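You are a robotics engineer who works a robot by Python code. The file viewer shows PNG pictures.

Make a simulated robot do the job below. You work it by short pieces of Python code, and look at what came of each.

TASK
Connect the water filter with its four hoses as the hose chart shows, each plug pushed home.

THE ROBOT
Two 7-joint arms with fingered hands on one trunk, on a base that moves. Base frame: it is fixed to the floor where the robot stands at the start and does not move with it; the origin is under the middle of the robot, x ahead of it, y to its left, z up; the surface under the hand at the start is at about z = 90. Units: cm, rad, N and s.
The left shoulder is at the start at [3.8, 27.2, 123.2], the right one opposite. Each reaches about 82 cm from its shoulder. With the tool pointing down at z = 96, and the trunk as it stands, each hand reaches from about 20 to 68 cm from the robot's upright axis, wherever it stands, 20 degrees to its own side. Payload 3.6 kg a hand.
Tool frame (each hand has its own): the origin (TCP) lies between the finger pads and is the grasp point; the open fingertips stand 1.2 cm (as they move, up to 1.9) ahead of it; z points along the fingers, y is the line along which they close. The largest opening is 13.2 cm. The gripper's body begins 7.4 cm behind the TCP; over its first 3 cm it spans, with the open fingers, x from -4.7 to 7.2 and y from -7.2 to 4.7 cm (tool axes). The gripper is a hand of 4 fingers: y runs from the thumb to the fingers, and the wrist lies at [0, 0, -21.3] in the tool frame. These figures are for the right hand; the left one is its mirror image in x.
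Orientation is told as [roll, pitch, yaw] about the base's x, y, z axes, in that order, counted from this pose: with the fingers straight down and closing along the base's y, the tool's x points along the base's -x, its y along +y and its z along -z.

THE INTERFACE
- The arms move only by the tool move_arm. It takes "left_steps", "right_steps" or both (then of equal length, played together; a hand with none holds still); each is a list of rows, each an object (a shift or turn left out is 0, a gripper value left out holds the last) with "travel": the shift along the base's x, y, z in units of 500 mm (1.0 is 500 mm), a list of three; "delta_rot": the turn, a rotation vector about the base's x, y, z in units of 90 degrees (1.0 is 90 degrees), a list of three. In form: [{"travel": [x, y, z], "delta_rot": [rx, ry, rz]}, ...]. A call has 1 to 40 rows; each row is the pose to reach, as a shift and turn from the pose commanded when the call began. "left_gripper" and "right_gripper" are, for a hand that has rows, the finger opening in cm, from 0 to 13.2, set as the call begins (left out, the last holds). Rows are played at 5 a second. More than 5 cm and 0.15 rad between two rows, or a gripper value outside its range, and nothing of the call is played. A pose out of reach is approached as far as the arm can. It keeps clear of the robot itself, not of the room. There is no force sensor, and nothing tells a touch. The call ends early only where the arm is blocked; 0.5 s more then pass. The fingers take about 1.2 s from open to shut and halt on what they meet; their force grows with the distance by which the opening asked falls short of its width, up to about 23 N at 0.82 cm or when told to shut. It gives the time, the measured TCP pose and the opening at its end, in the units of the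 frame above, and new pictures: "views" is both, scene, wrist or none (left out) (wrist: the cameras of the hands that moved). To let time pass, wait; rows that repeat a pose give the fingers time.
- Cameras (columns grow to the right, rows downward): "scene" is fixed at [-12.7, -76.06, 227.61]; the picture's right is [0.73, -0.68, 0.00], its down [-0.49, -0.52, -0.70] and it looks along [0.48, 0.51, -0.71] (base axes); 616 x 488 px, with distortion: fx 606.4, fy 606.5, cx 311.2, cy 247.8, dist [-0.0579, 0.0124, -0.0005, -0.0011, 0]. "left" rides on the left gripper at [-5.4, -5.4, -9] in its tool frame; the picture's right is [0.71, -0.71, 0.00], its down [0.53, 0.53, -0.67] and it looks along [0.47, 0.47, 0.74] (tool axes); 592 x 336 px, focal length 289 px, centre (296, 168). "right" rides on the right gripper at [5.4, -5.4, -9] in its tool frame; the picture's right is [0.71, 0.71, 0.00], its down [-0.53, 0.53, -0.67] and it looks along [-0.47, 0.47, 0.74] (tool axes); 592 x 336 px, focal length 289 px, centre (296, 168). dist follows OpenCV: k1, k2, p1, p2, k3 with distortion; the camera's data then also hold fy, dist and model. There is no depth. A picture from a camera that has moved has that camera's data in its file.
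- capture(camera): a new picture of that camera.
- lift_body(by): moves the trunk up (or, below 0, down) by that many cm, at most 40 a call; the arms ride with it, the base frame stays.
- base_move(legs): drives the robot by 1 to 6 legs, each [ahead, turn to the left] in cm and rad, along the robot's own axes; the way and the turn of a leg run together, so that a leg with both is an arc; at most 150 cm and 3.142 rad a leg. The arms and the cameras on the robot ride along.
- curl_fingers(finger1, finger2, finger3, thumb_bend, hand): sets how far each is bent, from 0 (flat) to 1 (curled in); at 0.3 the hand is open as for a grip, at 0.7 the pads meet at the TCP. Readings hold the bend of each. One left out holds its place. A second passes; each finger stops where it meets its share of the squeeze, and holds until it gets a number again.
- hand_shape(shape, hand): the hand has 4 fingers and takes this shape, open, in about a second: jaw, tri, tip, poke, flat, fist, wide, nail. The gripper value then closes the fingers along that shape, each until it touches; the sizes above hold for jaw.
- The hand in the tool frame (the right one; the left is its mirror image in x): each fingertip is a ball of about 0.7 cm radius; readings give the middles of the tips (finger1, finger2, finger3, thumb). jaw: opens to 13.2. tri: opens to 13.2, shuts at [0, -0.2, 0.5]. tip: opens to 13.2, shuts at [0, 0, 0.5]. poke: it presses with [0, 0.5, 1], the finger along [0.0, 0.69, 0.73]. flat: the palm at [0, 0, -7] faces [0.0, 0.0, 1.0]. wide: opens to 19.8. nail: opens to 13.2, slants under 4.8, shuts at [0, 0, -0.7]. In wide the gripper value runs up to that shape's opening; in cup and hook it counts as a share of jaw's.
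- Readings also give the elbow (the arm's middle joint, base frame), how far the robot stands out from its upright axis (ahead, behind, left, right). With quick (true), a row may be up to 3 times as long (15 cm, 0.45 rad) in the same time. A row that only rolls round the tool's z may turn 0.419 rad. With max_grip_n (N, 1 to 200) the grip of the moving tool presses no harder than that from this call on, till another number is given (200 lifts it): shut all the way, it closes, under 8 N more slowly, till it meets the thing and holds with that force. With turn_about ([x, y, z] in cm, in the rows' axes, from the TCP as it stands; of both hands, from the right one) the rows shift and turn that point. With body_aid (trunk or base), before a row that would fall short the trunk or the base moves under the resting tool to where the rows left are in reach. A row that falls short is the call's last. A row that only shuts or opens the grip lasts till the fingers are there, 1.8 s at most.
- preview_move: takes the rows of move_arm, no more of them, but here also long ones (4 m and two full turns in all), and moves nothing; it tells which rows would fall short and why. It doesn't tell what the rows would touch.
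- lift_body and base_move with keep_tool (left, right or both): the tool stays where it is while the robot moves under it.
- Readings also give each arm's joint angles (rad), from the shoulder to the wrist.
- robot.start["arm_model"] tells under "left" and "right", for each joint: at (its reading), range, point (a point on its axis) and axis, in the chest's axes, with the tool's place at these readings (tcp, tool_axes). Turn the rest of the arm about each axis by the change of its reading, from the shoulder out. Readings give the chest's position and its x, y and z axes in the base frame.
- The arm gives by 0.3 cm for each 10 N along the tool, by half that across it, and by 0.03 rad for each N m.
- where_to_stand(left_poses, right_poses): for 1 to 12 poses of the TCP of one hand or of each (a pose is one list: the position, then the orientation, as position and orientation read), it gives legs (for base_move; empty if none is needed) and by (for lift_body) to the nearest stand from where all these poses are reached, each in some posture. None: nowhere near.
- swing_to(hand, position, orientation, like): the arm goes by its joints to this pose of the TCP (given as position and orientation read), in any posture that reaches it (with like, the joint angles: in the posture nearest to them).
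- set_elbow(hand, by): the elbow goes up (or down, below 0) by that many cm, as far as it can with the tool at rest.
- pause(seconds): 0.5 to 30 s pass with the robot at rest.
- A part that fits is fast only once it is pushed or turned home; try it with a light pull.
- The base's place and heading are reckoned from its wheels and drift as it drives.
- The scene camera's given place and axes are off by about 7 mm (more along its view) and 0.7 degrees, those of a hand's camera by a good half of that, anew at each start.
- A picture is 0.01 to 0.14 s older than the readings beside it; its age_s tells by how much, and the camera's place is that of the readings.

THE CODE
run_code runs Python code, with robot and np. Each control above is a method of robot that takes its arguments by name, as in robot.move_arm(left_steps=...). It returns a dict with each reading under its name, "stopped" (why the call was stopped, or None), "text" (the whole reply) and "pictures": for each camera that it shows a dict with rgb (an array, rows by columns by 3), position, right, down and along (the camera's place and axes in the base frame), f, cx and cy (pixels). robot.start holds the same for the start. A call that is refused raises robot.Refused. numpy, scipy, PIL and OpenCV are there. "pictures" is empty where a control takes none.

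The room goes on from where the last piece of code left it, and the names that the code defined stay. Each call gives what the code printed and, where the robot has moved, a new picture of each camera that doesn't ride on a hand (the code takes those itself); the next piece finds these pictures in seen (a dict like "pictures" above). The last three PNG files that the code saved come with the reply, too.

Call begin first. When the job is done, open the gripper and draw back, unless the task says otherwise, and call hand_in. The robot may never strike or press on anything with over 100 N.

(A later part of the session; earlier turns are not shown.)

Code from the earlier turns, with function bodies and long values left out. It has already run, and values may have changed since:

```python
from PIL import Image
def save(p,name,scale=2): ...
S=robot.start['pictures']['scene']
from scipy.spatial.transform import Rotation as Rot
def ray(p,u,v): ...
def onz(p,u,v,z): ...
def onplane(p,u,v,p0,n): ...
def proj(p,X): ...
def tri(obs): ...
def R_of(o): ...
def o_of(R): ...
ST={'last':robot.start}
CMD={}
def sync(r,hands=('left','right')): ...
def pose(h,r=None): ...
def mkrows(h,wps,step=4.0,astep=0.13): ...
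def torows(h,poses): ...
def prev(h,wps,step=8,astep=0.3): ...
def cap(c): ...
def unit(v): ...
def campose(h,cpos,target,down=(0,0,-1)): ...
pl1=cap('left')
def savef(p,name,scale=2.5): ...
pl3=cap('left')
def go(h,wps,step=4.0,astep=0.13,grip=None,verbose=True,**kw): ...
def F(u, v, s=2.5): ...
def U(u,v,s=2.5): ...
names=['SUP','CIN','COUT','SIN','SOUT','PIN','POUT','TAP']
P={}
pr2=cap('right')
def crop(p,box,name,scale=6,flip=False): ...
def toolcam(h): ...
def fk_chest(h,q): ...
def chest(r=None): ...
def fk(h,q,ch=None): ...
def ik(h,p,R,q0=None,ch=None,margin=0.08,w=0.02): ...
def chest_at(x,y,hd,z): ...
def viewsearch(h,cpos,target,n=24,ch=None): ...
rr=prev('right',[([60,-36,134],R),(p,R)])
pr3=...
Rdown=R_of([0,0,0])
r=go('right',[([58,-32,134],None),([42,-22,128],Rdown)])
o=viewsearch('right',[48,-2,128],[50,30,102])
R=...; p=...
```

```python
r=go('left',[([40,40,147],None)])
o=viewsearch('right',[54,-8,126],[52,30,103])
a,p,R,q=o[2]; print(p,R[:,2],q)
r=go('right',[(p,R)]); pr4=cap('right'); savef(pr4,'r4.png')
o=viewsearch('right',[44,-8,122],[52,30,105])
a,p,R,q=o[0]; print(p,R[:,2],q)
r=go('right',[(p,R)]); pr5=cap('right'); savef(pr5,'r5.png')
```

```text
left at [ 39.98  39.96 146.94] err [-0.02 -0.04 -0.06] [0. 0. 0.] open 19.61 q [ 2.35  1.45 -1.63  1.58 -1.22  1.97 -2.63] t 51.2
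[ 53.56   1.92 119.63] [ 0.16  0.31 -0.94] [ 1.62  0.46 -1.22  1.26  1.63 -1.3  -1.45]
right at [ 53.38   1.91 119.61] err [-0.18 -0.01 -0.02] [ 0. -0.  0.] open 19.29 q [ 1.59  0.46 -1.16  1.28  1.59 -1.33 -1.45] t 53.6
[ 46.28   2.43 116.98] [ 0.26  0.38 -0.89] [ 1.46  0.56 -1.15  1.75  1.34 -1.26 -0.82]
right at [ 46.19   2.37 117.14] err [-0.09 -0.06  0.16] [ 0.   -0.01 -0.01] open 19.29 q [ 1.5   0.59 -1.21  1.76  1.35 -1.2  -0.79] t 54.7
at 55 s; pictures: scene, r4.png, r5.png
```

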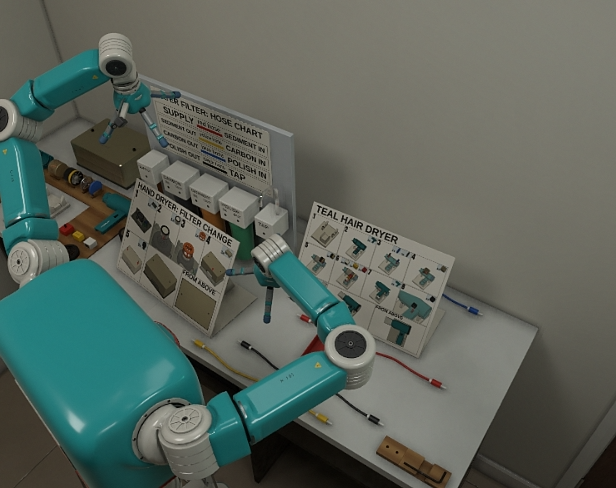

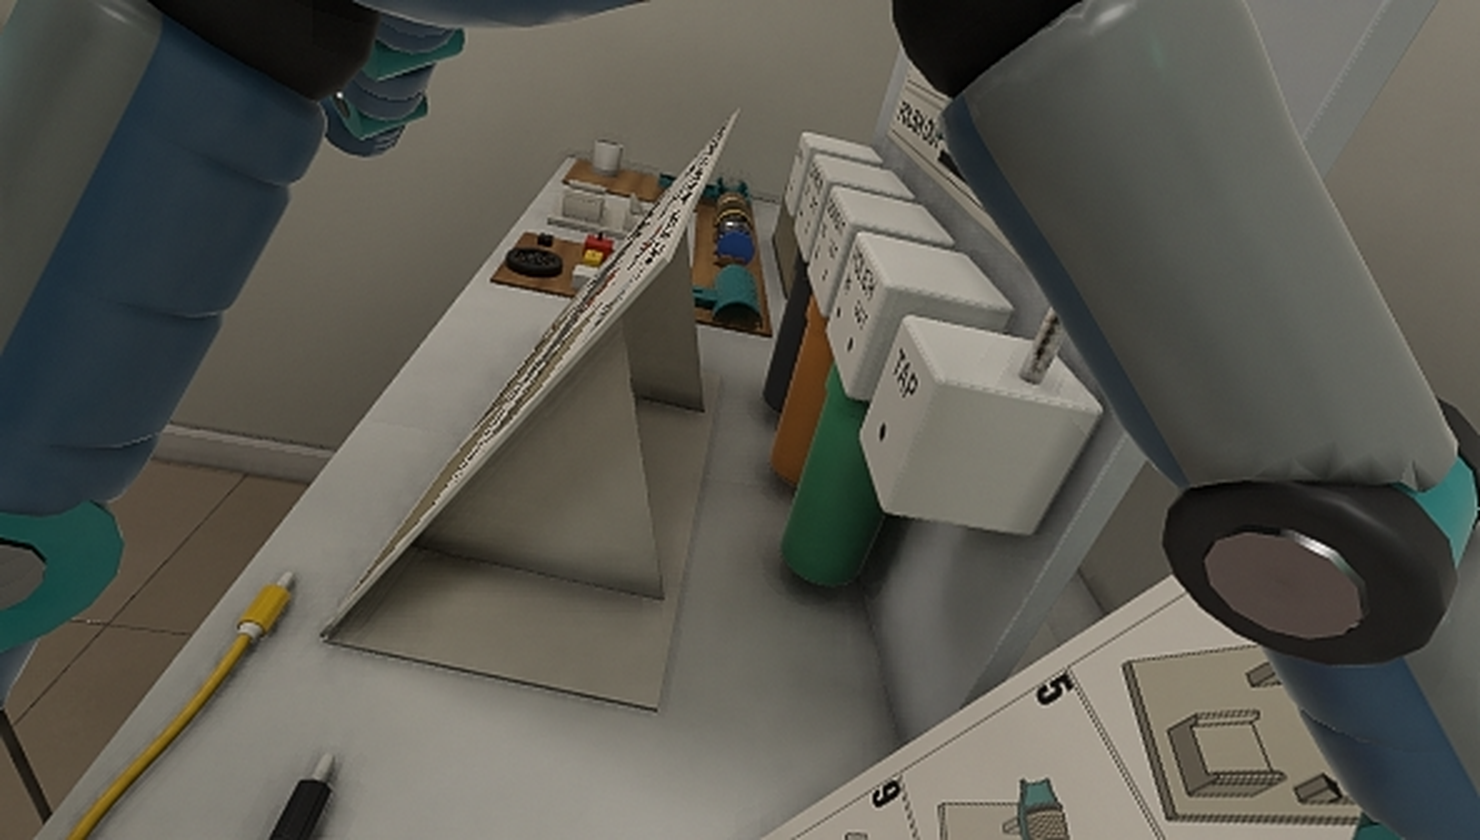

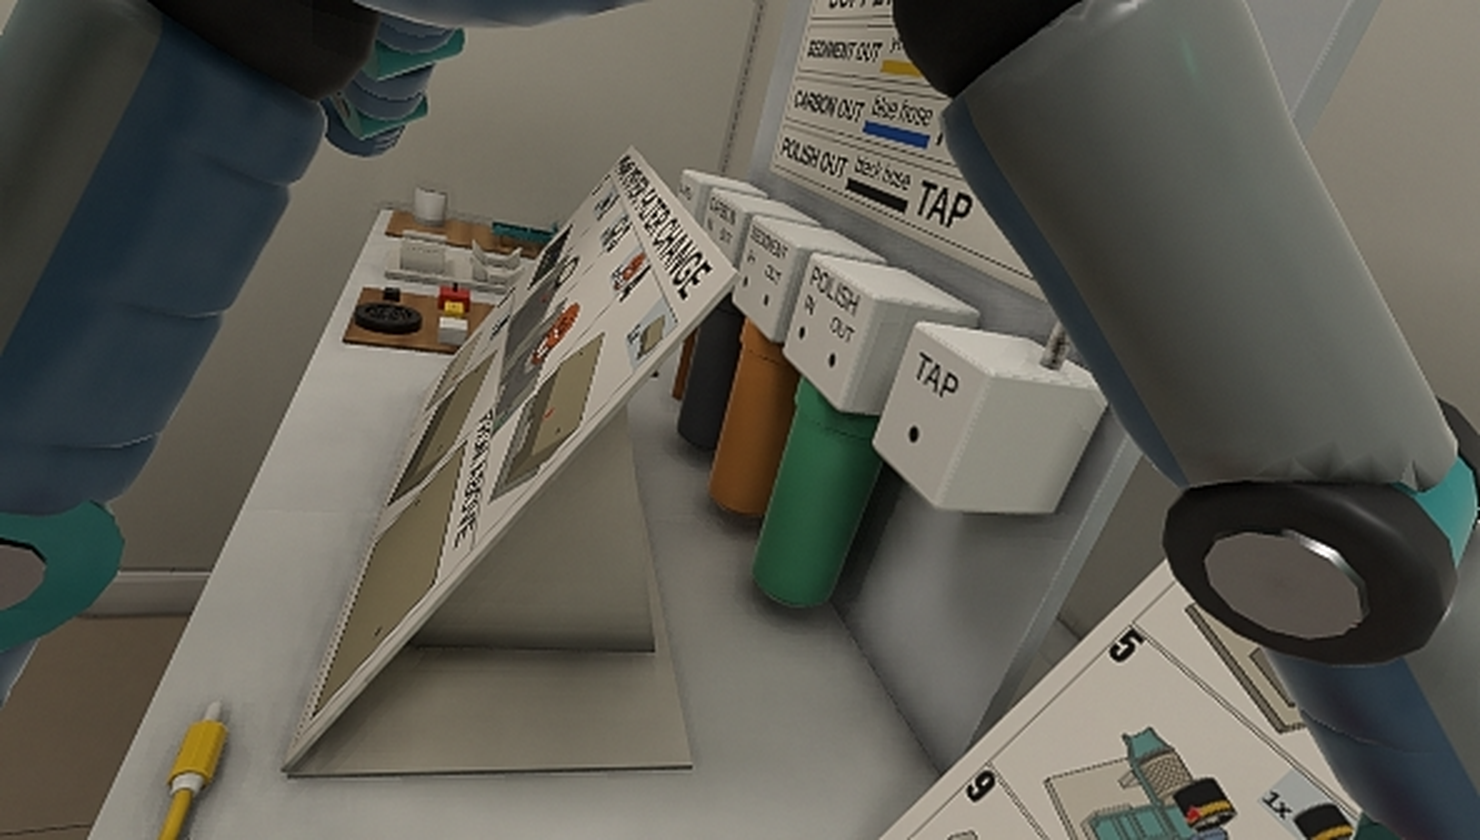

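```python
Pa=np.array([P[n] for n in names]); c=Pa.mean(0); tv=np.linalg.svd(Pa-c)[2][0]; tv=tv*np.sign(-tv[1]); print(tv)
TV=unit([tv[0],tv[1],0]); NV=np.array([-TV[1],TV[0],0]); O=P['SUP'].copy(); O[2]=0; print(TV,NV,np.arctan2(NV[1],NV[0]))
def B(X): X=np.array(X)-O; return np.array([X@TV,X@NV,X[2]])
def W(t,n,z): return O+t*TV+n*NV+np.array([0,0,z])
for n in names: print(n,B(P[n]))
for n,obs in dict(
 TL=[(pr4,*F(738,110)),(pr5,*F(632,147)),(pl1,*F(299,708)),(pl3,*F(273,451))],
 TR=[(pr4,*F(666,262)),(pr5,*F(737,270)),(pl3,*F(885,817))],
 footFR=[(pr4,*F(322,637)),(pr5,*F(283,772))],
 footBR=[(pr4,*F(657,709)),(pr5,*F(692,767))],
 ribBR=[(pr4,*F(663,599)),(pr5,*F(655,652))],
 tap=[(pr4,*F(882,432)),(pr5,*F(913,434))],
 pout=[(pr4,*F(849,344)),(pr5,*F(832,360))],
 ytip=[(pr4,*F(291,574)),(pr5,*F(218,703))]).items():
    X,e=tri(obs); print(n,X,B(X),e)
print('ribL',B(onz(pr4,*F(703,410),90.2)),'footBL',B(onz(pr4,*F(720,372),90.2)))
print('edge',B(onz(pr5,*F(88,838),90)),B(onz(pr5,*F(380,210),90)))
print('wall',B([103.44,-44.47,90]),B([94.72,-6.76,90]),'robot',B([0,0,0]))
for n,X in dict(blue=[94.51,-28.69,90.75],red=[67.66,-36.4,90.75],s2f=[70.67,-27.99,90],s2b=[88.88,-23.17,90],s2tl=[75.83,17.23,115.4],yel=[38.8,-22.3,90.7]).items(): print(n,B(X))
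```

```text
[ 0.23 -0.97  0.01]
[ 0.23 -0.97  0.  ] [0.97 0.23 0.  ] 0.22799897781559794
SUP [  0.     0.   109.89]
CIN [  9.31  -0.01 109.95]
COUT [ 13.87   0.04 109.92]
SIN [ 20.51  -0.09 110.12]
SOUT [ 25.1   -0.02 110.08]
PIN [ 31.66   0.01 110.06]
POUT [ 36.28  -0.02 110.13]
TAP [ 45.51   0.01 110.18]
TL [ 43.19  60.31 115.83] [  4.51  -7.08 115.83] [0.41 0.17 0.37 0.32]
TR [ 48.33  18.22 116.29] [ 46.67 -11.59 116.29] [0.38 0.32 0.49]
footFR [33.1  16.69 89.49] [ 44.72 -26.78  89.49] [0.19 0.19]
footBR [52.34 18.83 89.53] [46.98 -7.55 89.53] [0.1 0.1]
ribBR [50.31 26.96 89.65] [38.61 -7.68 89.65] [0.09 0.09]
tap [ 58.9   21.89 109.61] [ 45.49  -0.46 109.61] [0.12 0.12]
pout [ 56.78  30.62 109.66] [ 36.51  -0.56 109.66] [0.08 0.08]
ytip [29.05 19.55 90.15] [ 41.02 -30.08  90.15] [0.22 0.22]
ribL [14.52 -5.24 90.2 ] footBL [ 6.25 -3.48 90.2 ]
edge [ 47.04 -32.96  90.  ] [-65.42 -31.86  90.  ]
wall [120.2   27.92  90.  ] [81.49 27.95 90.  ] robot [ 53.5  -62.79   0.  ]
blue [102.81  22.79  90.75]
red [104.25  -5.11  90.75]
s2f [96.74 -0.27 90.  ]
s2b [96.16 18.56 90.  ]
s2tl [ 53.85  14.97 115.4 ]
yel [ 83.99 -30.03  90.7 ]
at 55 s; pictures: none, as the robot has not moved
```

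```python
sTL=np.array([43.19,60.31,116.1]); sTR=np.array([48.45,18.22,116.3]); sc=(sTL+sTR)/2
sd=unit((sTR-sTL)*[1,1,0]); sn=np.array([-sd[1],sd[0],0]); syaw=np.arctan2(sn[1],sn[0]); print(sc,sn,syaw)
r=robot.hand_shape(shape='jaw',hand='left'); ST['last']=r
Rs=R_of([0,0,syaw-np.pi/4])
pg=sc-sn*0.9
r=go('left',[([42,39,135],Rs),(pg+[0,0,6],Rs)],grip=7)
pl4=cap('left'); savef(pl4,'l.png'); pr6=cap('right'); savef(pr6,'r.png')
```

```text
[ 45.82  39.27 116.2 ] [0.99 0.12 0.  ] 0.12432575307066017
left at [ 44.89  39.1  122.13] err [-0.04 -0.05 -0.07] [ 0.  0. -0.] open 6.97 q [ 1.96  1.43 -1.91  1.73 -1.15  1.4  -1.68] t 58.5
at 58 s; pictures: scene, l.png, r.png
```

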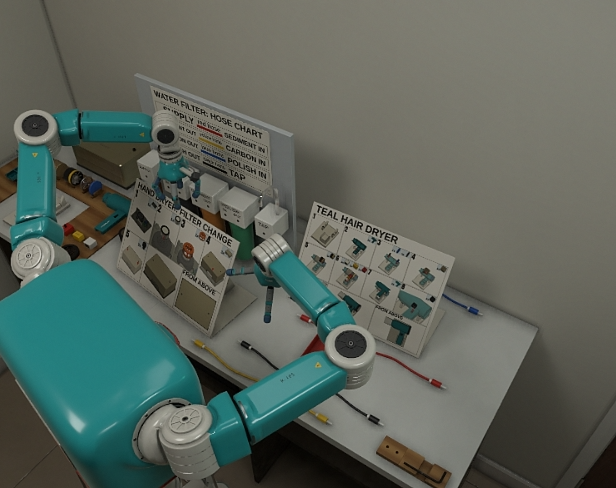

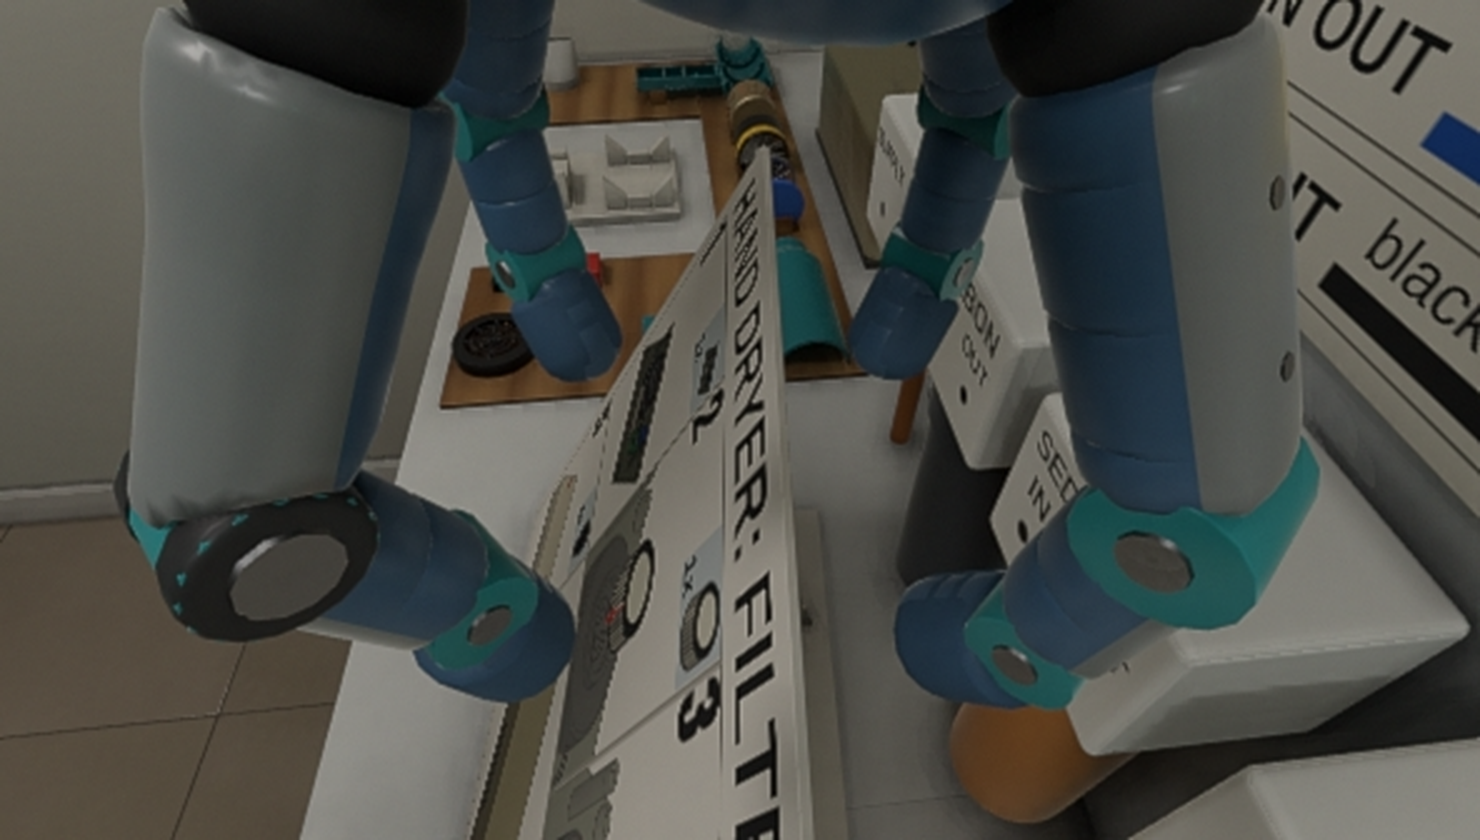

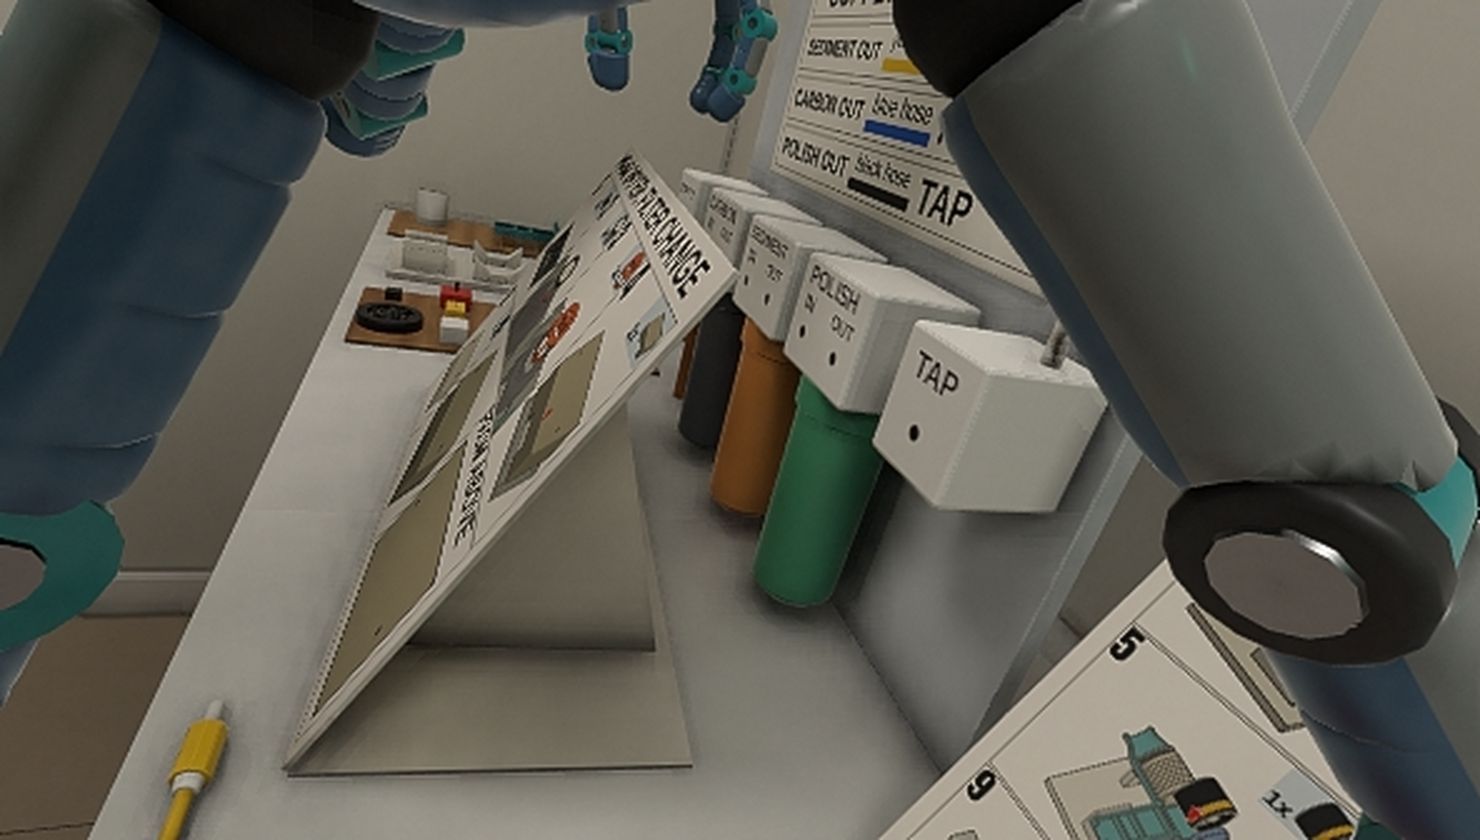

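```python
pg=sc-sn*0.95; pg[2]=114.9
r=go('left',[(pg,Rs)],step=1.5)
r=go('left',[(pg,Rs)],grip=0,max_grip_n=10); r=robot.pause(seconds=1.0); ST['last']=r
print(r['left_fingertips'],r['left_opening'],r['left_position'])
a0=cap('right'); l0=cap('left')
r=go('left',[(pg-sn*0.6,Rs)],step=0.15); r=robot.pause(seconds=0.5); ST['last']=r
print(r['left_fingertips'],r['left_opening'],r['left_position'],r['left_orientation'])
a1=cap('right'); l1=cap('left')
savef(l1,'l.png'); savef(a1,'r.png')
d=np.abs(a1['rgb'].astype(int)-a0['rgb'].astype(int)).sum(2)
Image.fromarray(np.clip(d*3,0,255).astype(np.uint8)).rotate(180).resize((1480,840)).save('d.png')
```

```text
left at [ 44.88  39.03 114.85] err [ 0.   -0.12 -0.05] [ 0.  0. -0.] open 6.97 q [ 1.81  1.4  -1.93  1.78 -1.24  1.23 -1.64] t 59.8
left at [ 44.78  39.25 114.92] err [-0.1   0.1   0.02] [0.   0.01 0.  ] open 0.74 q [ 1.81  1.4  -1.93  1.77 -1.23  1.24 -1.65] t 62.9
[[-1.12, 0.05, 0.62], [-0.02, 1.12, 0.55], [1.07, -0.07, 0.64], [0.03, -0.81, 0.38]] 0.76 [44.78, 39.25, 114.92]
left at [ 44.19  39.03 115.13] err [-0.09 -0.04  0.23] [0. 0. 0.] open 0.78 q [ 1.82  1.42 -1.93  1.8  -1.24  1.24 -1.63] t 65.2
[[-1.12, 0.05, 0.62], [-0.02, 1.12, 0.55], [1.09, -0.01, 0.5], [0.03, -0.81, 0.38]] 0.78 [44.19, 39.03, 115.13] [-0.002, 0.004, -0.657]
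at 66 s; pictures: scene, l.png, r.png, d.png
```

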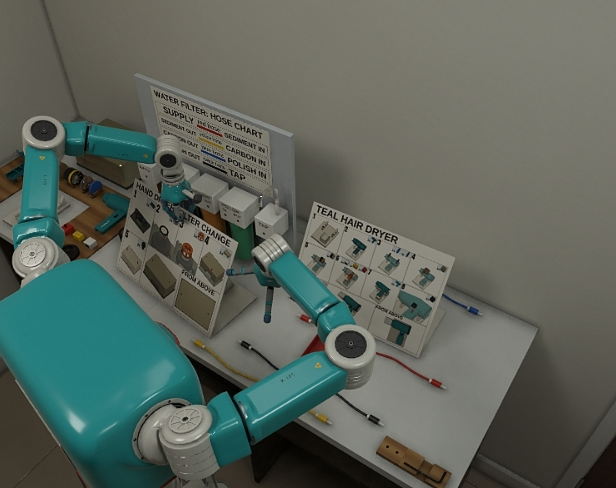

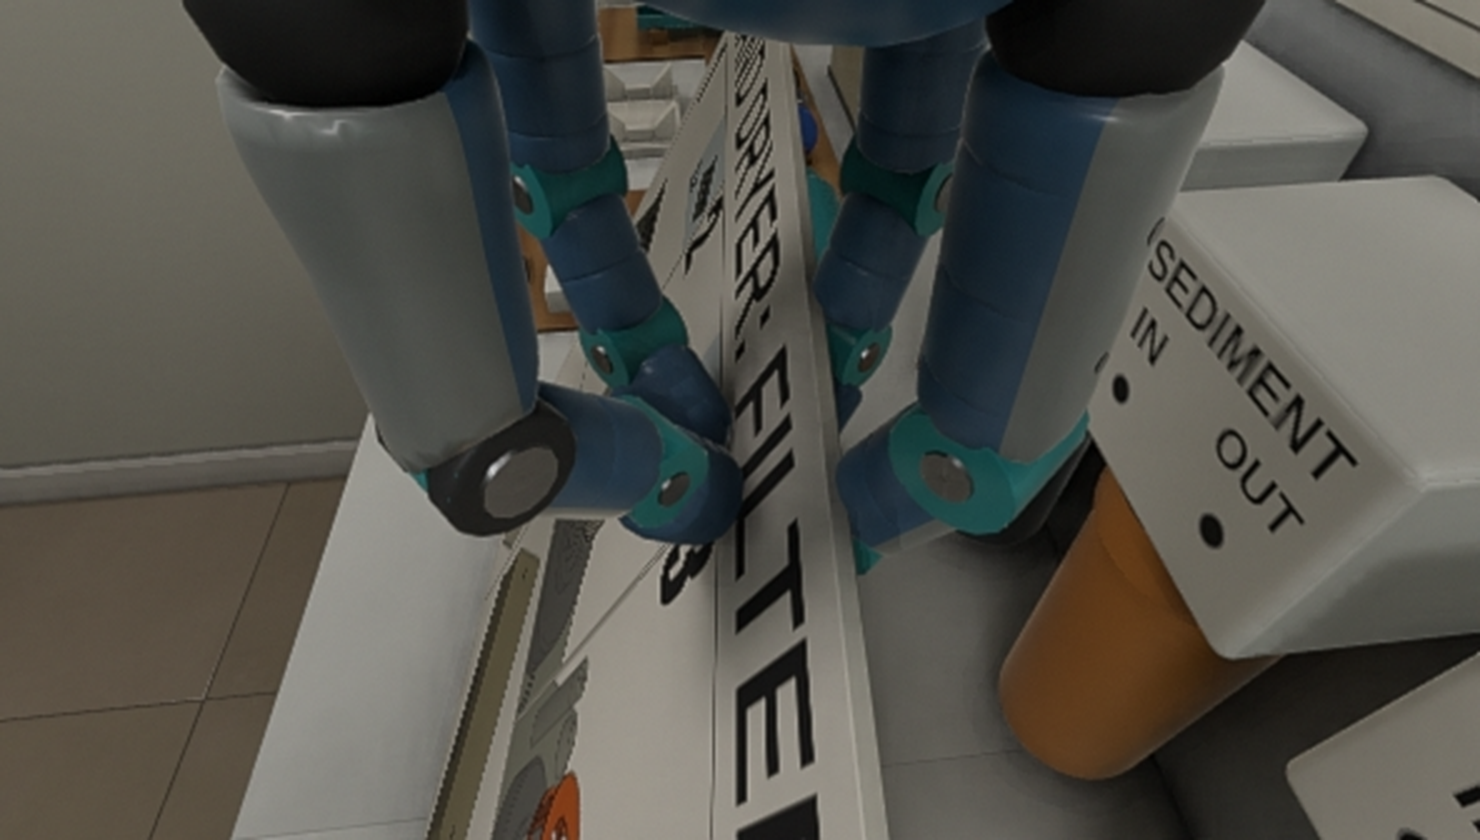

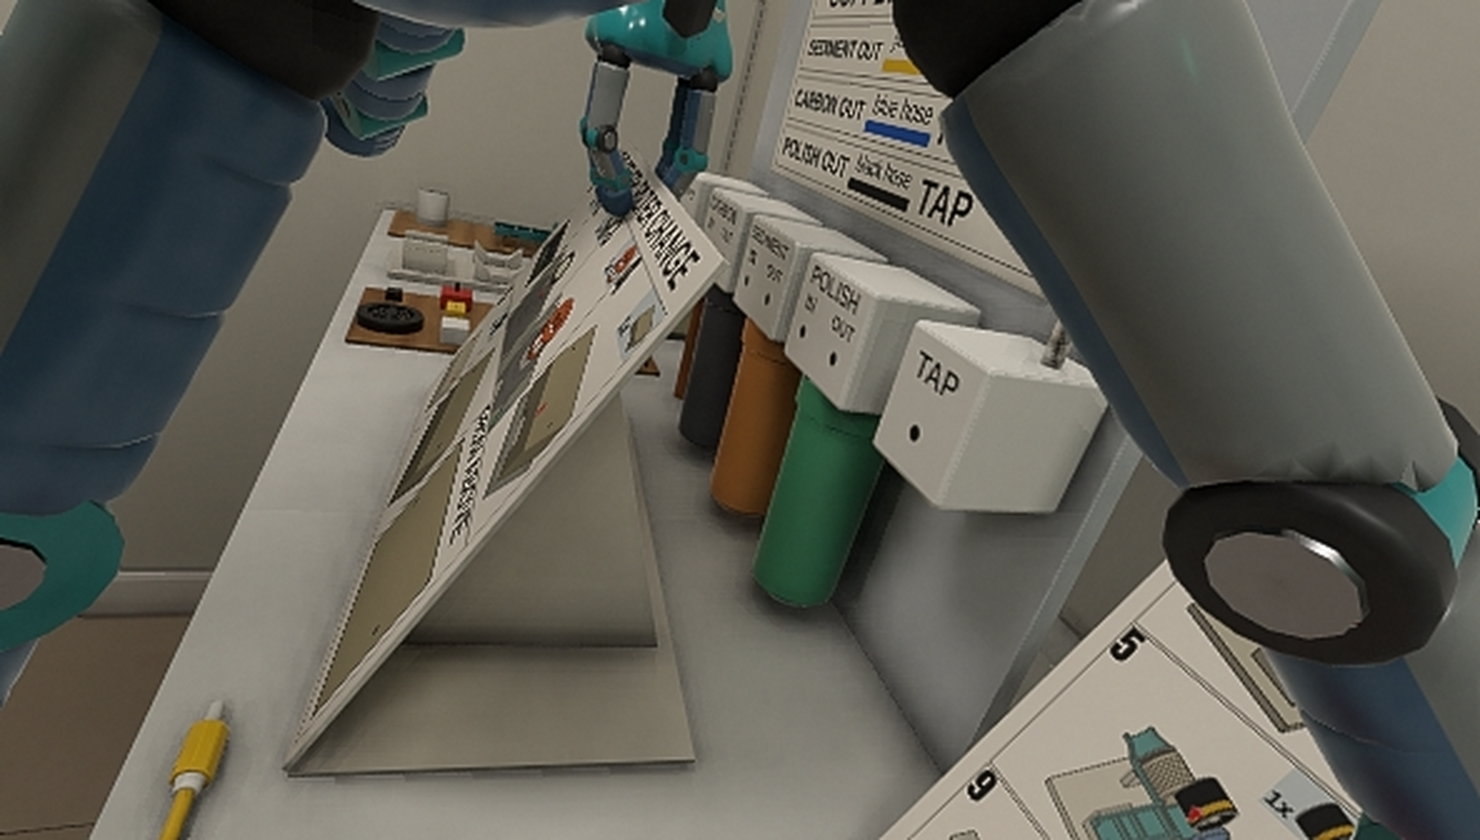

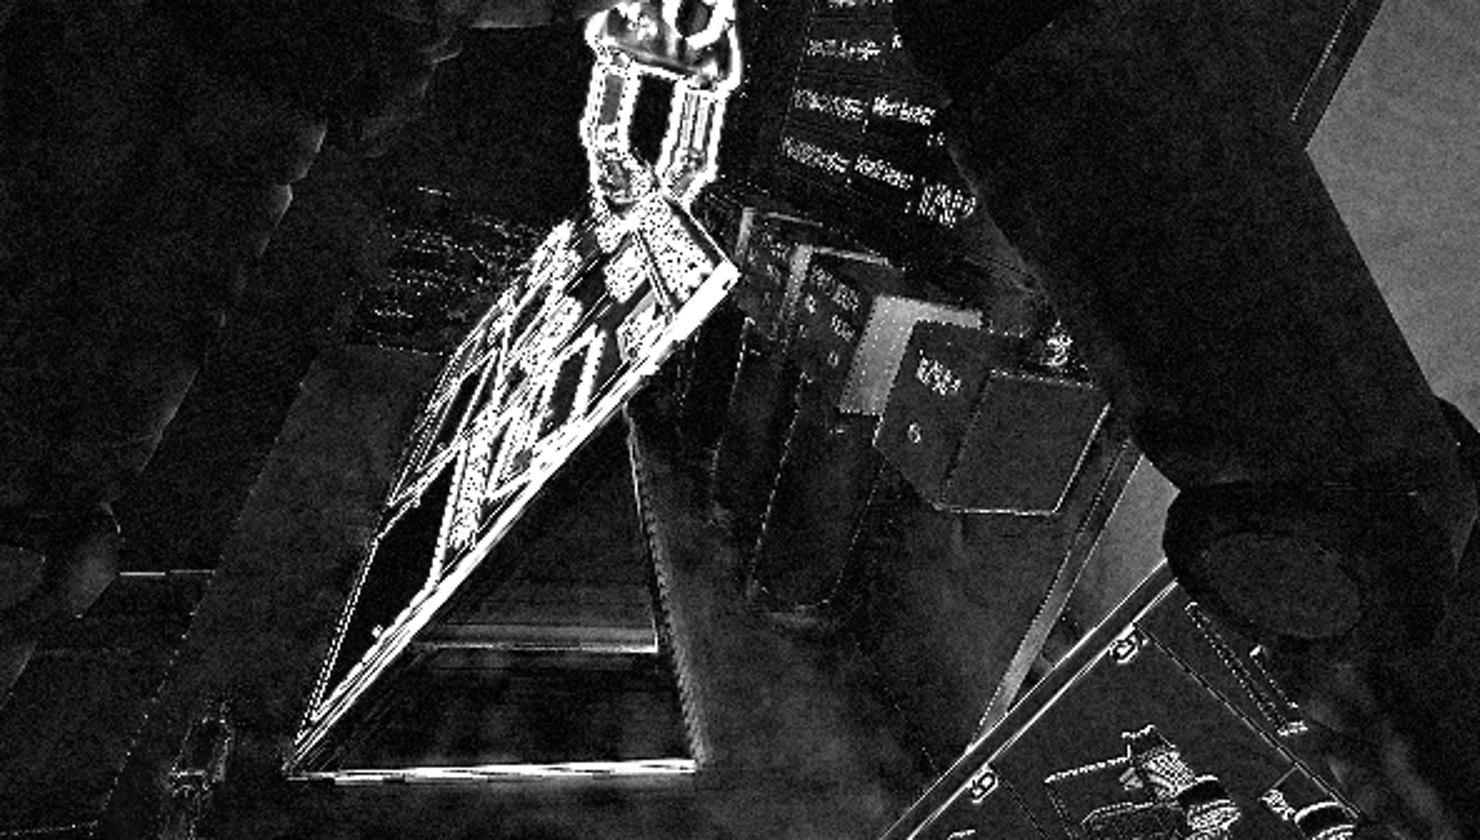

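```python
r=go('left',[(pg,Rs)],step=0.15)
r=go('left',[(pg,Rs)],grip=6)
r=go('left',[(pg+[0,0,10],Rs)],step=2.5)
a2=cap('right')
r=go('right',[([42,-10,120],Rdown)])
o=viewsearch('right',[38,-42,112],[5,-5,30])
for a,p,R,q in o[:5]: print(round(a,2),p,R[:,2],q)
sc0=cap('scene'); save(sc0,'s.png',2.5)
for n,(u,v),z in [('trayFL',(941,388),93),('trayFR',(750,293),93),('trayBL',(845,487),93),('trayBR',(675,415),93),('trayFRb',(758,276),90),('trayFLb',(928,358),90),('blk tipR',(552,75),90.75),('blk tipL',(1166,441),90.75),('red L',(918,530),90.75),('holder',(528,10),90)]:
    print(n,B(onz(pr2,*U(u,v),z)))
```

```text
left at [ 44.66  39.02 114.97] err [-0.22 -0.13  0.07] [0.   0.01 0.  ] open 0.73 q [ 1.84  1.39 -1.97  1.77 -1.22  1.23 -1.65] t 67.0
left at [ 44.7   39.06 114.94] err [-0.18 -0.09  0.04] [0. 0. 0.] open 5.99 q [ 1.84  1.4  -1.97  1.78 -1.23  1.22 -1.65] t 68.5
left at [ 44.72  39.14 124.99] err [-0.16 -0.01  0.09] [ 0. -0.  0.] open 6.01 q [ 1.99  1.44 -1.86  1.7  -1.13  1.48 -1.69] t 69.8
right at [ 41.96  -9.99 120.17] err [-0.04  0.01  0.17] [-0. -0. -0.] open 19.29 q [ 1.6   0.74 -1.2   1.78  1.73 -1.64 -0.2 ] t 71.6
0.85 [ 33.75 -37.71 101.86] [-0.64 -0.25 -0.73] [ 1.15  1.04 -1.48  1.57  1.76 -1.86 -1.21]
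0.89 [ 33.82 -37.74 101.82] [-0.5  -0.31 -0.81] [ 1.19  1.1  -1.52  1.75  1.66 -1.75 -1.33]
0.89 [ 33.69 -37.66 101.9 ] [-0.75 -0.16 -0.64] [ 1.13  0.99 -1.49  1.4   1.88 -1.93 -1.09]
0.99 [ 33.9  -37.75 101.78] [-0.34 -0.33 -0.88] [ 1.22  1.18 -1.55  1.91  1.54 -1.63 -1.45]
1.0 [ 33.65 -37.6  101.95] [-0.84 -0.03 -0.55] [ 1.18  0.95 -1.64  1.24  2.07 -1.93 -0.99]
trayFL [ 70.67 -19.91  93.  ]
trayFR [ 84.19 -19.36  93.  ]
trayBL [70.21 -9.75 93.  ]
trayBR [83.38 -9.32 93.  ]
trayFRb [ 83.39 -19.03  90.  ]
trayFLb [ 70.88 -19.82  90.  ]
blk tipR [ 97.84 -23.29  90.75]
blk tipL [ 52.5  -23.55  90.75]
red L [60.65 -7.08 90.75]
holder [ 99.89 -25.05  90.  ]
at 72 s; pictures: scene, s.png
```

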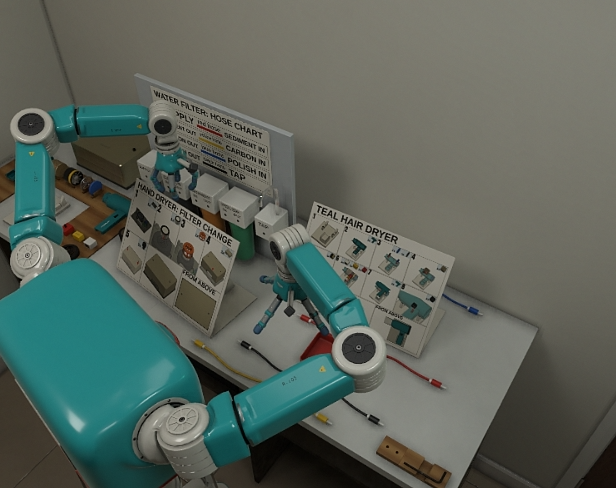

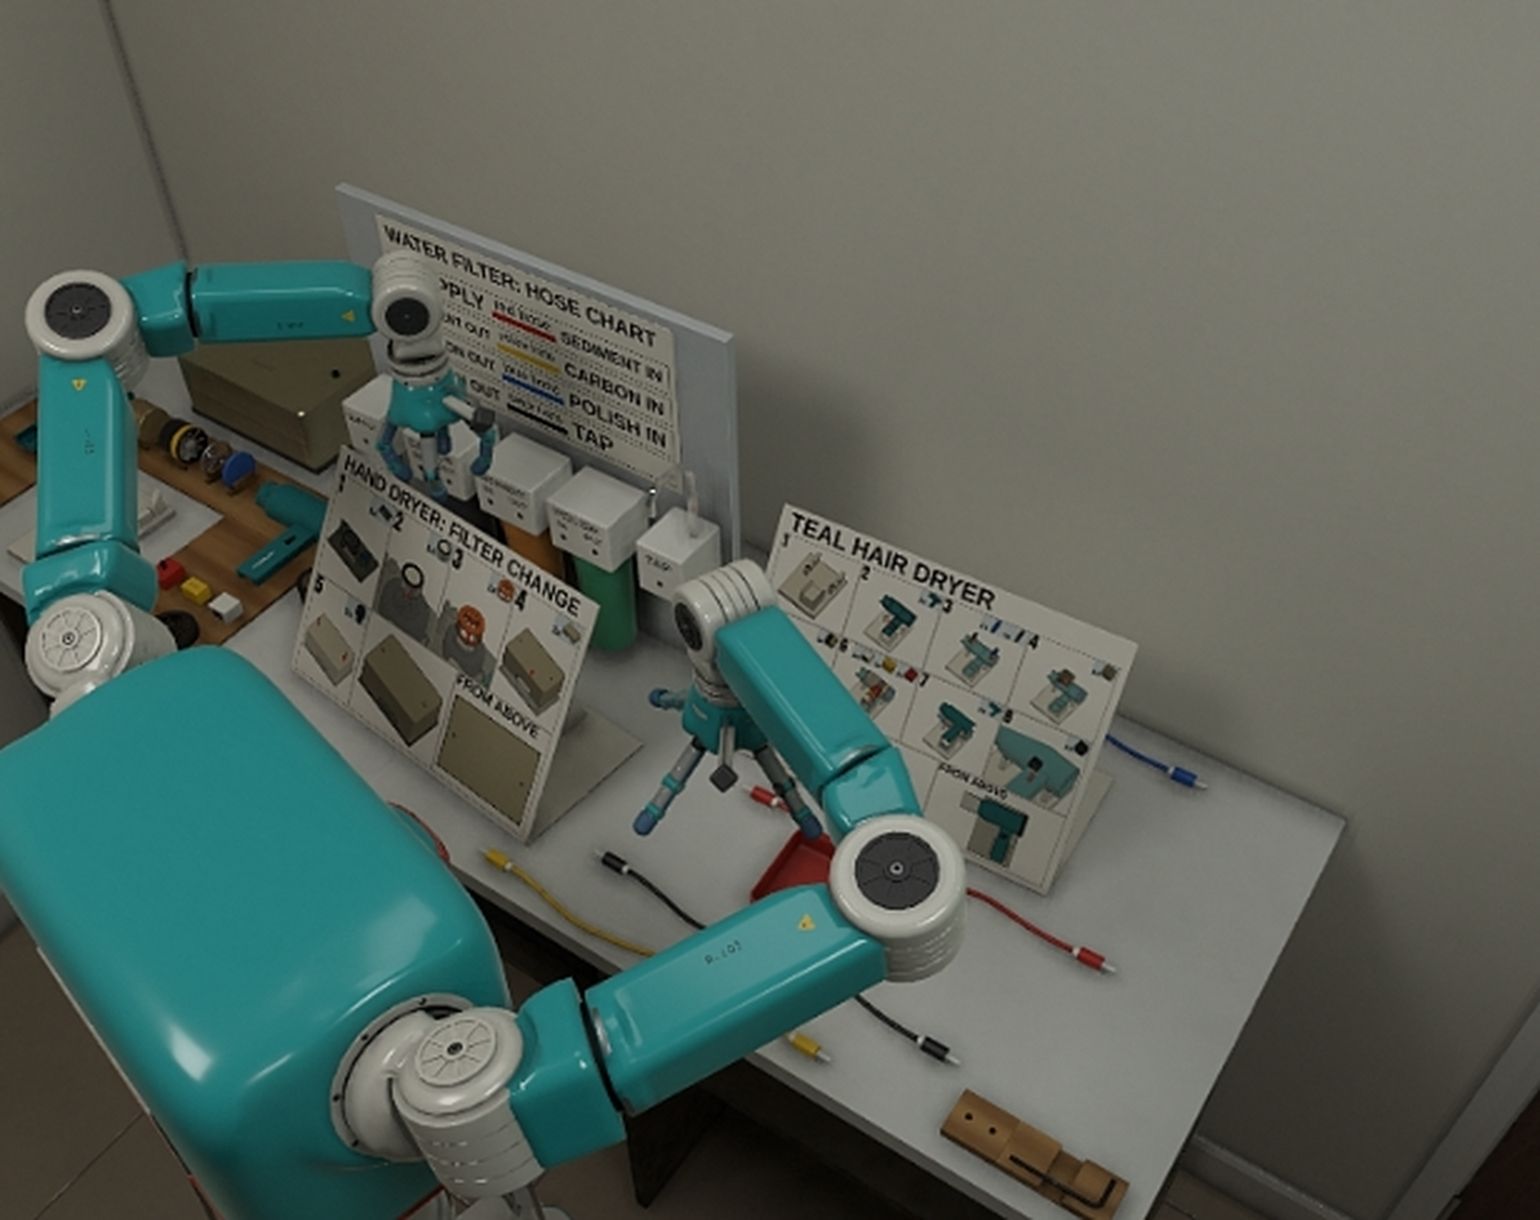

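```python
print('panel foot',B(onz(S,*U(641,1208),0)),B(onz(S,*U(708,1122),0)))
r=go('right',[([36,-40,118],Rdown)])
o=viewsearch('right',[25,-58,118],[12,-5,40])
for a,p,R,q in o[:3]: print(round(a,2),p,R[:,2],q)
a,p,R,q=o[0]
r=go('right',[(p,R)]); pr7=cap('right'); savef(pr7,'r.png')
```

```text
panel foot [ 52.71 -22.9    0.  ] [52.98 -5.65  0.  ]
right at [ 36.05 -40.08 118.04] err [ 0.05 -0.08  0.04] [ 0. -0. -0.] open 19.29 q [ 1.21  1.67 -1.09  2.11  1.8  -1.51 -0.84] t 73.7
0.63 [ 23.21 -51.67 108.2 ] [-0.47 -0.07 -0.88] [ 0.94  1.79 -1.32  2.    1.78 -1.59 -1.57]
0.66 [ 23.14 -51.63 108.24] [-0.6   0.01 -0.8 ] [ 0.94  1.7  -1.32  1.84  1.88 -1.72 -1.43]
0.7 [ 23.28 -51.7  108.17] [-0.31 -0.13 -0.94] [ 0.95  1.89 -1.33  2.14  1.68 -1.43 -1.72]
right at [ 23.17 -51.69 108.26] err [-0.04 -0.02  0.06] [-0.   -0.01  0.  ] open 19.29 q [ 0.91  1.8  -1.28  2.01  1.77 -1.59 -1.57] t 75.2
at 75 s; pictures: scene, r.png
```

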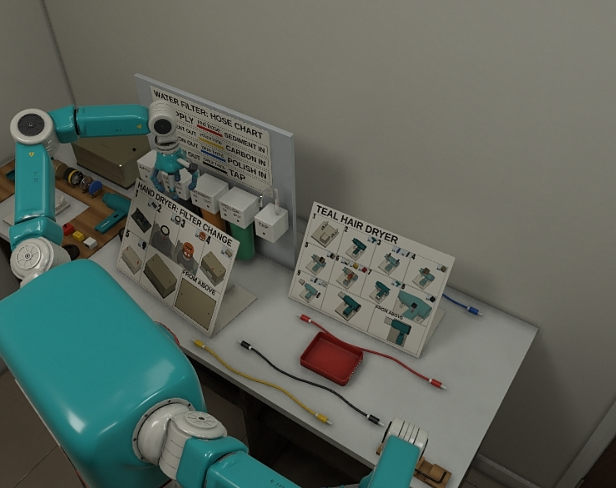

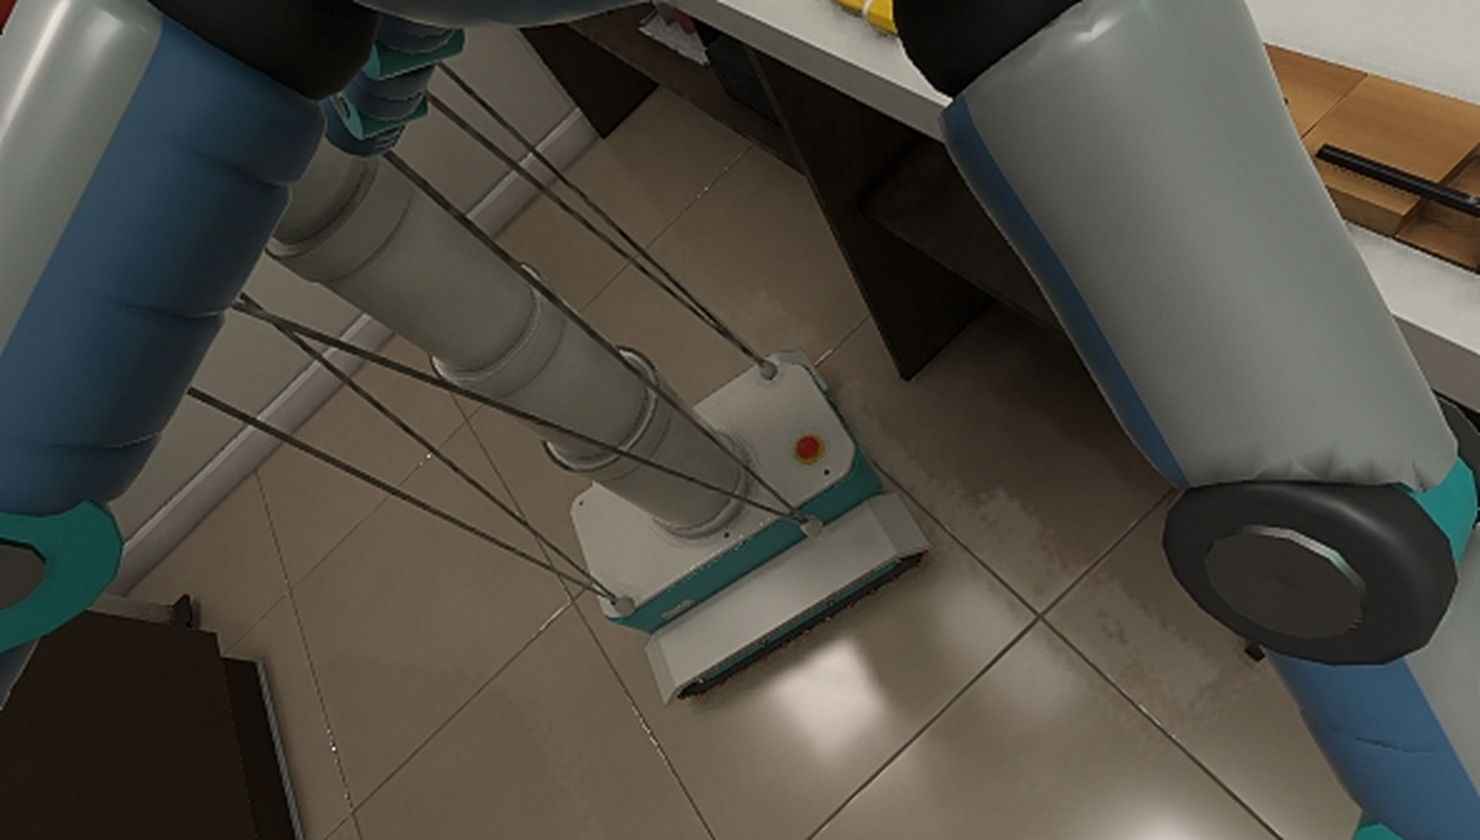

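```python
for n,(u,v),z in [('panel',(906,379),0),('panelL',(604,137),0),('cab1',(262,662),3),('cab2',(303,838),3),('cab3',(220,657),3),('baseRR',(668,703),10),('baseFR',(930,547),10),('rodF',(768,370),21),('rodR',(812,527),21),('rodRR',(622,605),21),('wallL1',(130,590),0),('wallL2',(590,135),0),('legR',(1255,657),0)]:
    X=onz(pr7,*F(u,v),z); print(n,X,B(X))
print(robot.where_to_stand(right_poses=[[94.5,-28.7,91.2,0,0,0.23]])['text'])
print(robot.where_to_stand(right_poses=[[94.5,-28.7,91.2,0,-0.6,0.23]])['text'])
print(r['stands out'])
```

```text
panel [36.9   8.92  0.  ] [ 53.15 -24.83   0.  ]
panelL [  9.93 126.04   0.  ] [-67.04 -24.62   0.  ]
cab1 [-117.73   35.87    3.  ] [  -8.05 -169.37    3.  ]
cab2 [-108.34   -6.47    3.  ] [  35.31 -169.78    3.  ]
cab3 [-130.95   44.32    3.  ] [ -19.27 -180.33    3.  ]
baseRR [-23.92 -23.02  10.  ] [ 70.52 -91.29  10.  ]
baseFR [ 24.03 -23.24  10.  ] [ 81.57 -44.63  10.  ]
rodF [17.6 12.6 21. ] [ 45.2 -42.8  21. ]
rodR [ 11.41 -15.34  21.  ] [ 71.02 -55.14  21.  ]
rodRR [-20.71  -9.64  21.  ] [ 58.2  -85.14  21.  ]
wallL1 [-169.97   86.59    0.  ] [ -69.27 -208.78    0.  ]
wallL2 [  6.72 130.84   0.  ] [-72.44 -26.66   0.  ]
legR [ 51.74 -54.78   0.  ] [118.55 -24.77   0.  ]
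legs: [[0.0, -0.588], [27.04, 0.0], [0.0, 1.635]]
by: -10.0
legs: [[0.0, -0.785], [31.82, 0.0], [0.0, 1.309]]
by: -10.0
[50.4, 25.0, 59.4, 65.3]
at 75 s; pictures: scene
```

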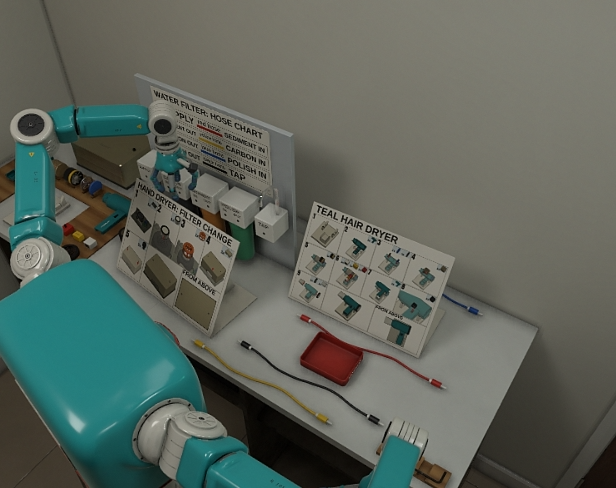

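```python
HN=np.arctan2(NV[1],NV[0])
def rob(r=None): return np.array((r or ST['last'])['robot x, y, heading'],float)
def RW(x,y,z):
    a,b,h=rob(); return np.array([a+x*np.cos(h)-y*np.sin(h),b+x*np.sin(h)+y*np.cos(h),z])
def wrap(a): return (a+np.pi)%(2*np.pi)-np.pi
def legs_to(t,n,hrel,back=False):
    a,b,h=rob(); X=W(t,n,0); d=X[:2]-[a,b]; L=np.linalg.norm(d); th=np.arctan2(d[1],d[0])
    if back: th=wrap(th+np.pi); L=-L
    return [[0,float(wrap(th-h))],[float(L),0],[0,float(wrap(HN+hrel-th))]]
def drive(legs,**kw):
    r=robot.base_move(legs=legs,**kw); sync(r); a,b,h=rob(); print('stopped',r['stopped'],'robot B',B([a,b,0])[:2],'hrel',round(wrap(h-HN),3),'t',r['clock'],r['stands out']); return r
r=robot.hand_shape(shape='jaw',hand='right'); ST['last']=r
r=go('right',[([30,-42,120],Rdown),([36,-22,128],Rdown)])
r=go('left',[([42,36,130],None),([36,22,130],R_of([0,0,-0.6]))])
print(r['stands out'],r['left_elbow'],r['right_elbow'])
lg=legs_to(88,-59,0.0); print(lg)
r=drive(lg)
print(r['text'])
```

```text
right at [ 35.8  -22.07 128.21] err [-0.2  -0.07  0.21] [-0.01 -0.   -0.  ] open 13.12 q [ 1.63  1.18 -1.04  2.07  1.98 -1.76 -0.27] t 78.9
left at [ 36.02  21.97 129.99] err [ 0.02 -0.03 -0.01] [0. 0. 0.] open 6.01 q [ 2.23  1.24 -1.78  2.04 -0.94  1.44 -1.09] t 80.7
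[44.0, 25.4, 53.6, 54.7] [20.09, 46.06, 153.62] [25.69, -48.16, 143.01]
[[0, -1.2398684061240521], [34.82546470384257, 0], [0, 1.4668673839396504]]
stopped None robot B [ 91.19 -60.79] hrel -0.012 t 90.5 [44.0, 26.0, 53.6, 54.7]
clock: 90.5
left_position: [40.92, -6.9, 129.98]
left_orientation: [0.003, 0.007, -0.385]
left_opening: 6.01
left_shape: jaw
left_bend: [0.52, 0.52, 0.52, 0.52]
left_fingertips: [[-3.7, -0.02, 0.53], [0.02, 3.67, 0.46], [3.6, 0.02, 0.62], [-0.06, -3.68, 0.51]]
left_joint angles: [2.229, 1.246, -1.773, 2.033, -0.941, 1.443, -1.091]
left_elbow: [20.42, 13.29, 153.76]
right_position: [50.47, -49.83, 128.03]
right_orientation: [-0.001, -0.001, 0.217]
right_opening: 13.12
right_shape: jaw
right_bend: [0.3, 0.3, 0.3, 0.31]
right_fingertips: [[7.3, 0.04, 0.5], [-0.03, 7.36, 0.47], [-7.34, -0.06, 0.48], [-0.04, -7.31, 0.51]]
right_joint angles: [1.625, 1.18, -1.045, 2.066, 1.979, -1.758, -0.267]
right_elbow: [46.24, -77.84, 143.08]
trunk travel left (down, up): [-59.6, 8.0]
robot x, y, heading: [10.47, -36.27, 0.216]
stands out: [44.0, 26.0, 53.6, 54.7]
chest position: [10.63, -36.1, 131.92]
chest axes: [[0.9767, 0.2147, -0.0021], [-0.2147, 0.9767, 0.0], [0.0021, 0.0004, 1.0]]
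at 90 s; pictures: scene
```

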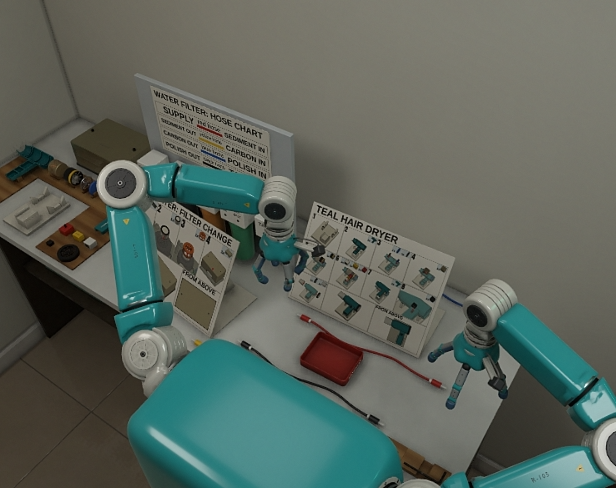

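```python
def Rgrip(h,head,tilt,mode='A'):
    # mode A: thumb+finger2 pinch, finger1 at the rear; mode B: finger1+finger3 pinch, thumb at the rear
    a=np.array([np.cos(head),np.sin(head),0]); u=np.array([0,0,1.]); z=-u*np.cos(tilt)+a*np.sin(tilt); fw=a*np.cos(tilt)+u*np.sin(tilt)
    if mode=='A':
        x=-fw if h=='right' else fw; y=np.cross(z,x)
    else:
        y=fw; x=np.cross(y,z)
    return np.array([x,y,z]).T
TIP=np.array([0,0,0.5])
def tcp_for(X,R): return np.array(X,float)-R@TIP
r=go('right',[(CMD['right'][0]+[2,0,0],None)])
HT=HN-np.pi/2
Xr=np.array([67.66,-36.4,90.75]); TILT=np.radians(30)
for mode in 'AB':
    R=Rgrip('right',HT+0.0,TILT,mode)
    for dz in (0,10,20): print(mode,dz,ik('right',tcp_for(Xr+[0,0,dz],R),R))
ch=chest_at(*rob(),120)
for mode in 'AB':
    R=Rgrip('right',HT+0.0,TILT,mode)
    for dz in (0,10,20): print('low',mode,dz,ik('right',tcp_for(Xr+[0,0,dz],R),R,ch=ch))
```

```text
right at [ 52.44 -49.88 128.04] err [-0.03 -0.05  0.01] [-0.  0. -0.] open 13.12 q [ 1.61  1.16 -1.05  2.    1.95 -1.77 -0.33] t 91.2
A 0 (array([ 1.29, -0.14, -1.58,  0.19,  1.22, -1.42,  0.68]), np.float64(1.603944464793579))
A 10 (array([ 1.47,  0.04, -1.6 ,  0.52,  1.36, -1.64,  0.77]), np.float64(0.00018088501330553786))
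A 20 (array([ 1.62,  0.2 , -1.54,  0.76,  1.43, -1.79,  0.83]), np.float64(8.57587637240236e-05))
B 0 (array([ 1.29, -0.14, -1.57,  0.19,  1.21, -1.42,  2.25]), np.float64(1.6035164393220553))
B 10 (array([ 1.45,  0.04, -1.55,  0.52,  1.3 , -1.65,  2.34]), np.float64(0.00010817128054838718))
B 20 (array([ 1.6 ,  0.19, -1.48,  0.76,  1.37, -1.82,  2.4 ]), np.float64(6.985073653834898e-05))
low A 0 (array([ 1.5 ,  0.06, -1.59,  0.55,  1.37, -1.67,  0.78]), np.float64(0.0001579277855351832))
low A 10 (array([ 1.65,  0.2 , -1.53,  0.74,  1.45, -1.82,  0.81]), np.float64(8.930996611679585e-05))
low A 20 (array([ 1.83,  0.23, -1.54,  0.69,  1.56, -1.93,  0.72]), np.float64(0.00010399073633163011))
low B 0 (array([ 1.48,  0.06, -1.53,  0.55,  1.32, -1.68,  2.35]), np.float64(9.709378887000564e-05))
low B 10 (array([ 1.63,  0.2 , -1.48,  0.74,  1.39, -1.84,  2.38]), np.float64(6.975536853845077e-05))
low B 20 (array([ 1.83,  0.23, -1.54,  0.69,  1.56, -1.93,  2.29]), np.float64(7.086572226410136e-05))
at 91 s; pictures: scene
```

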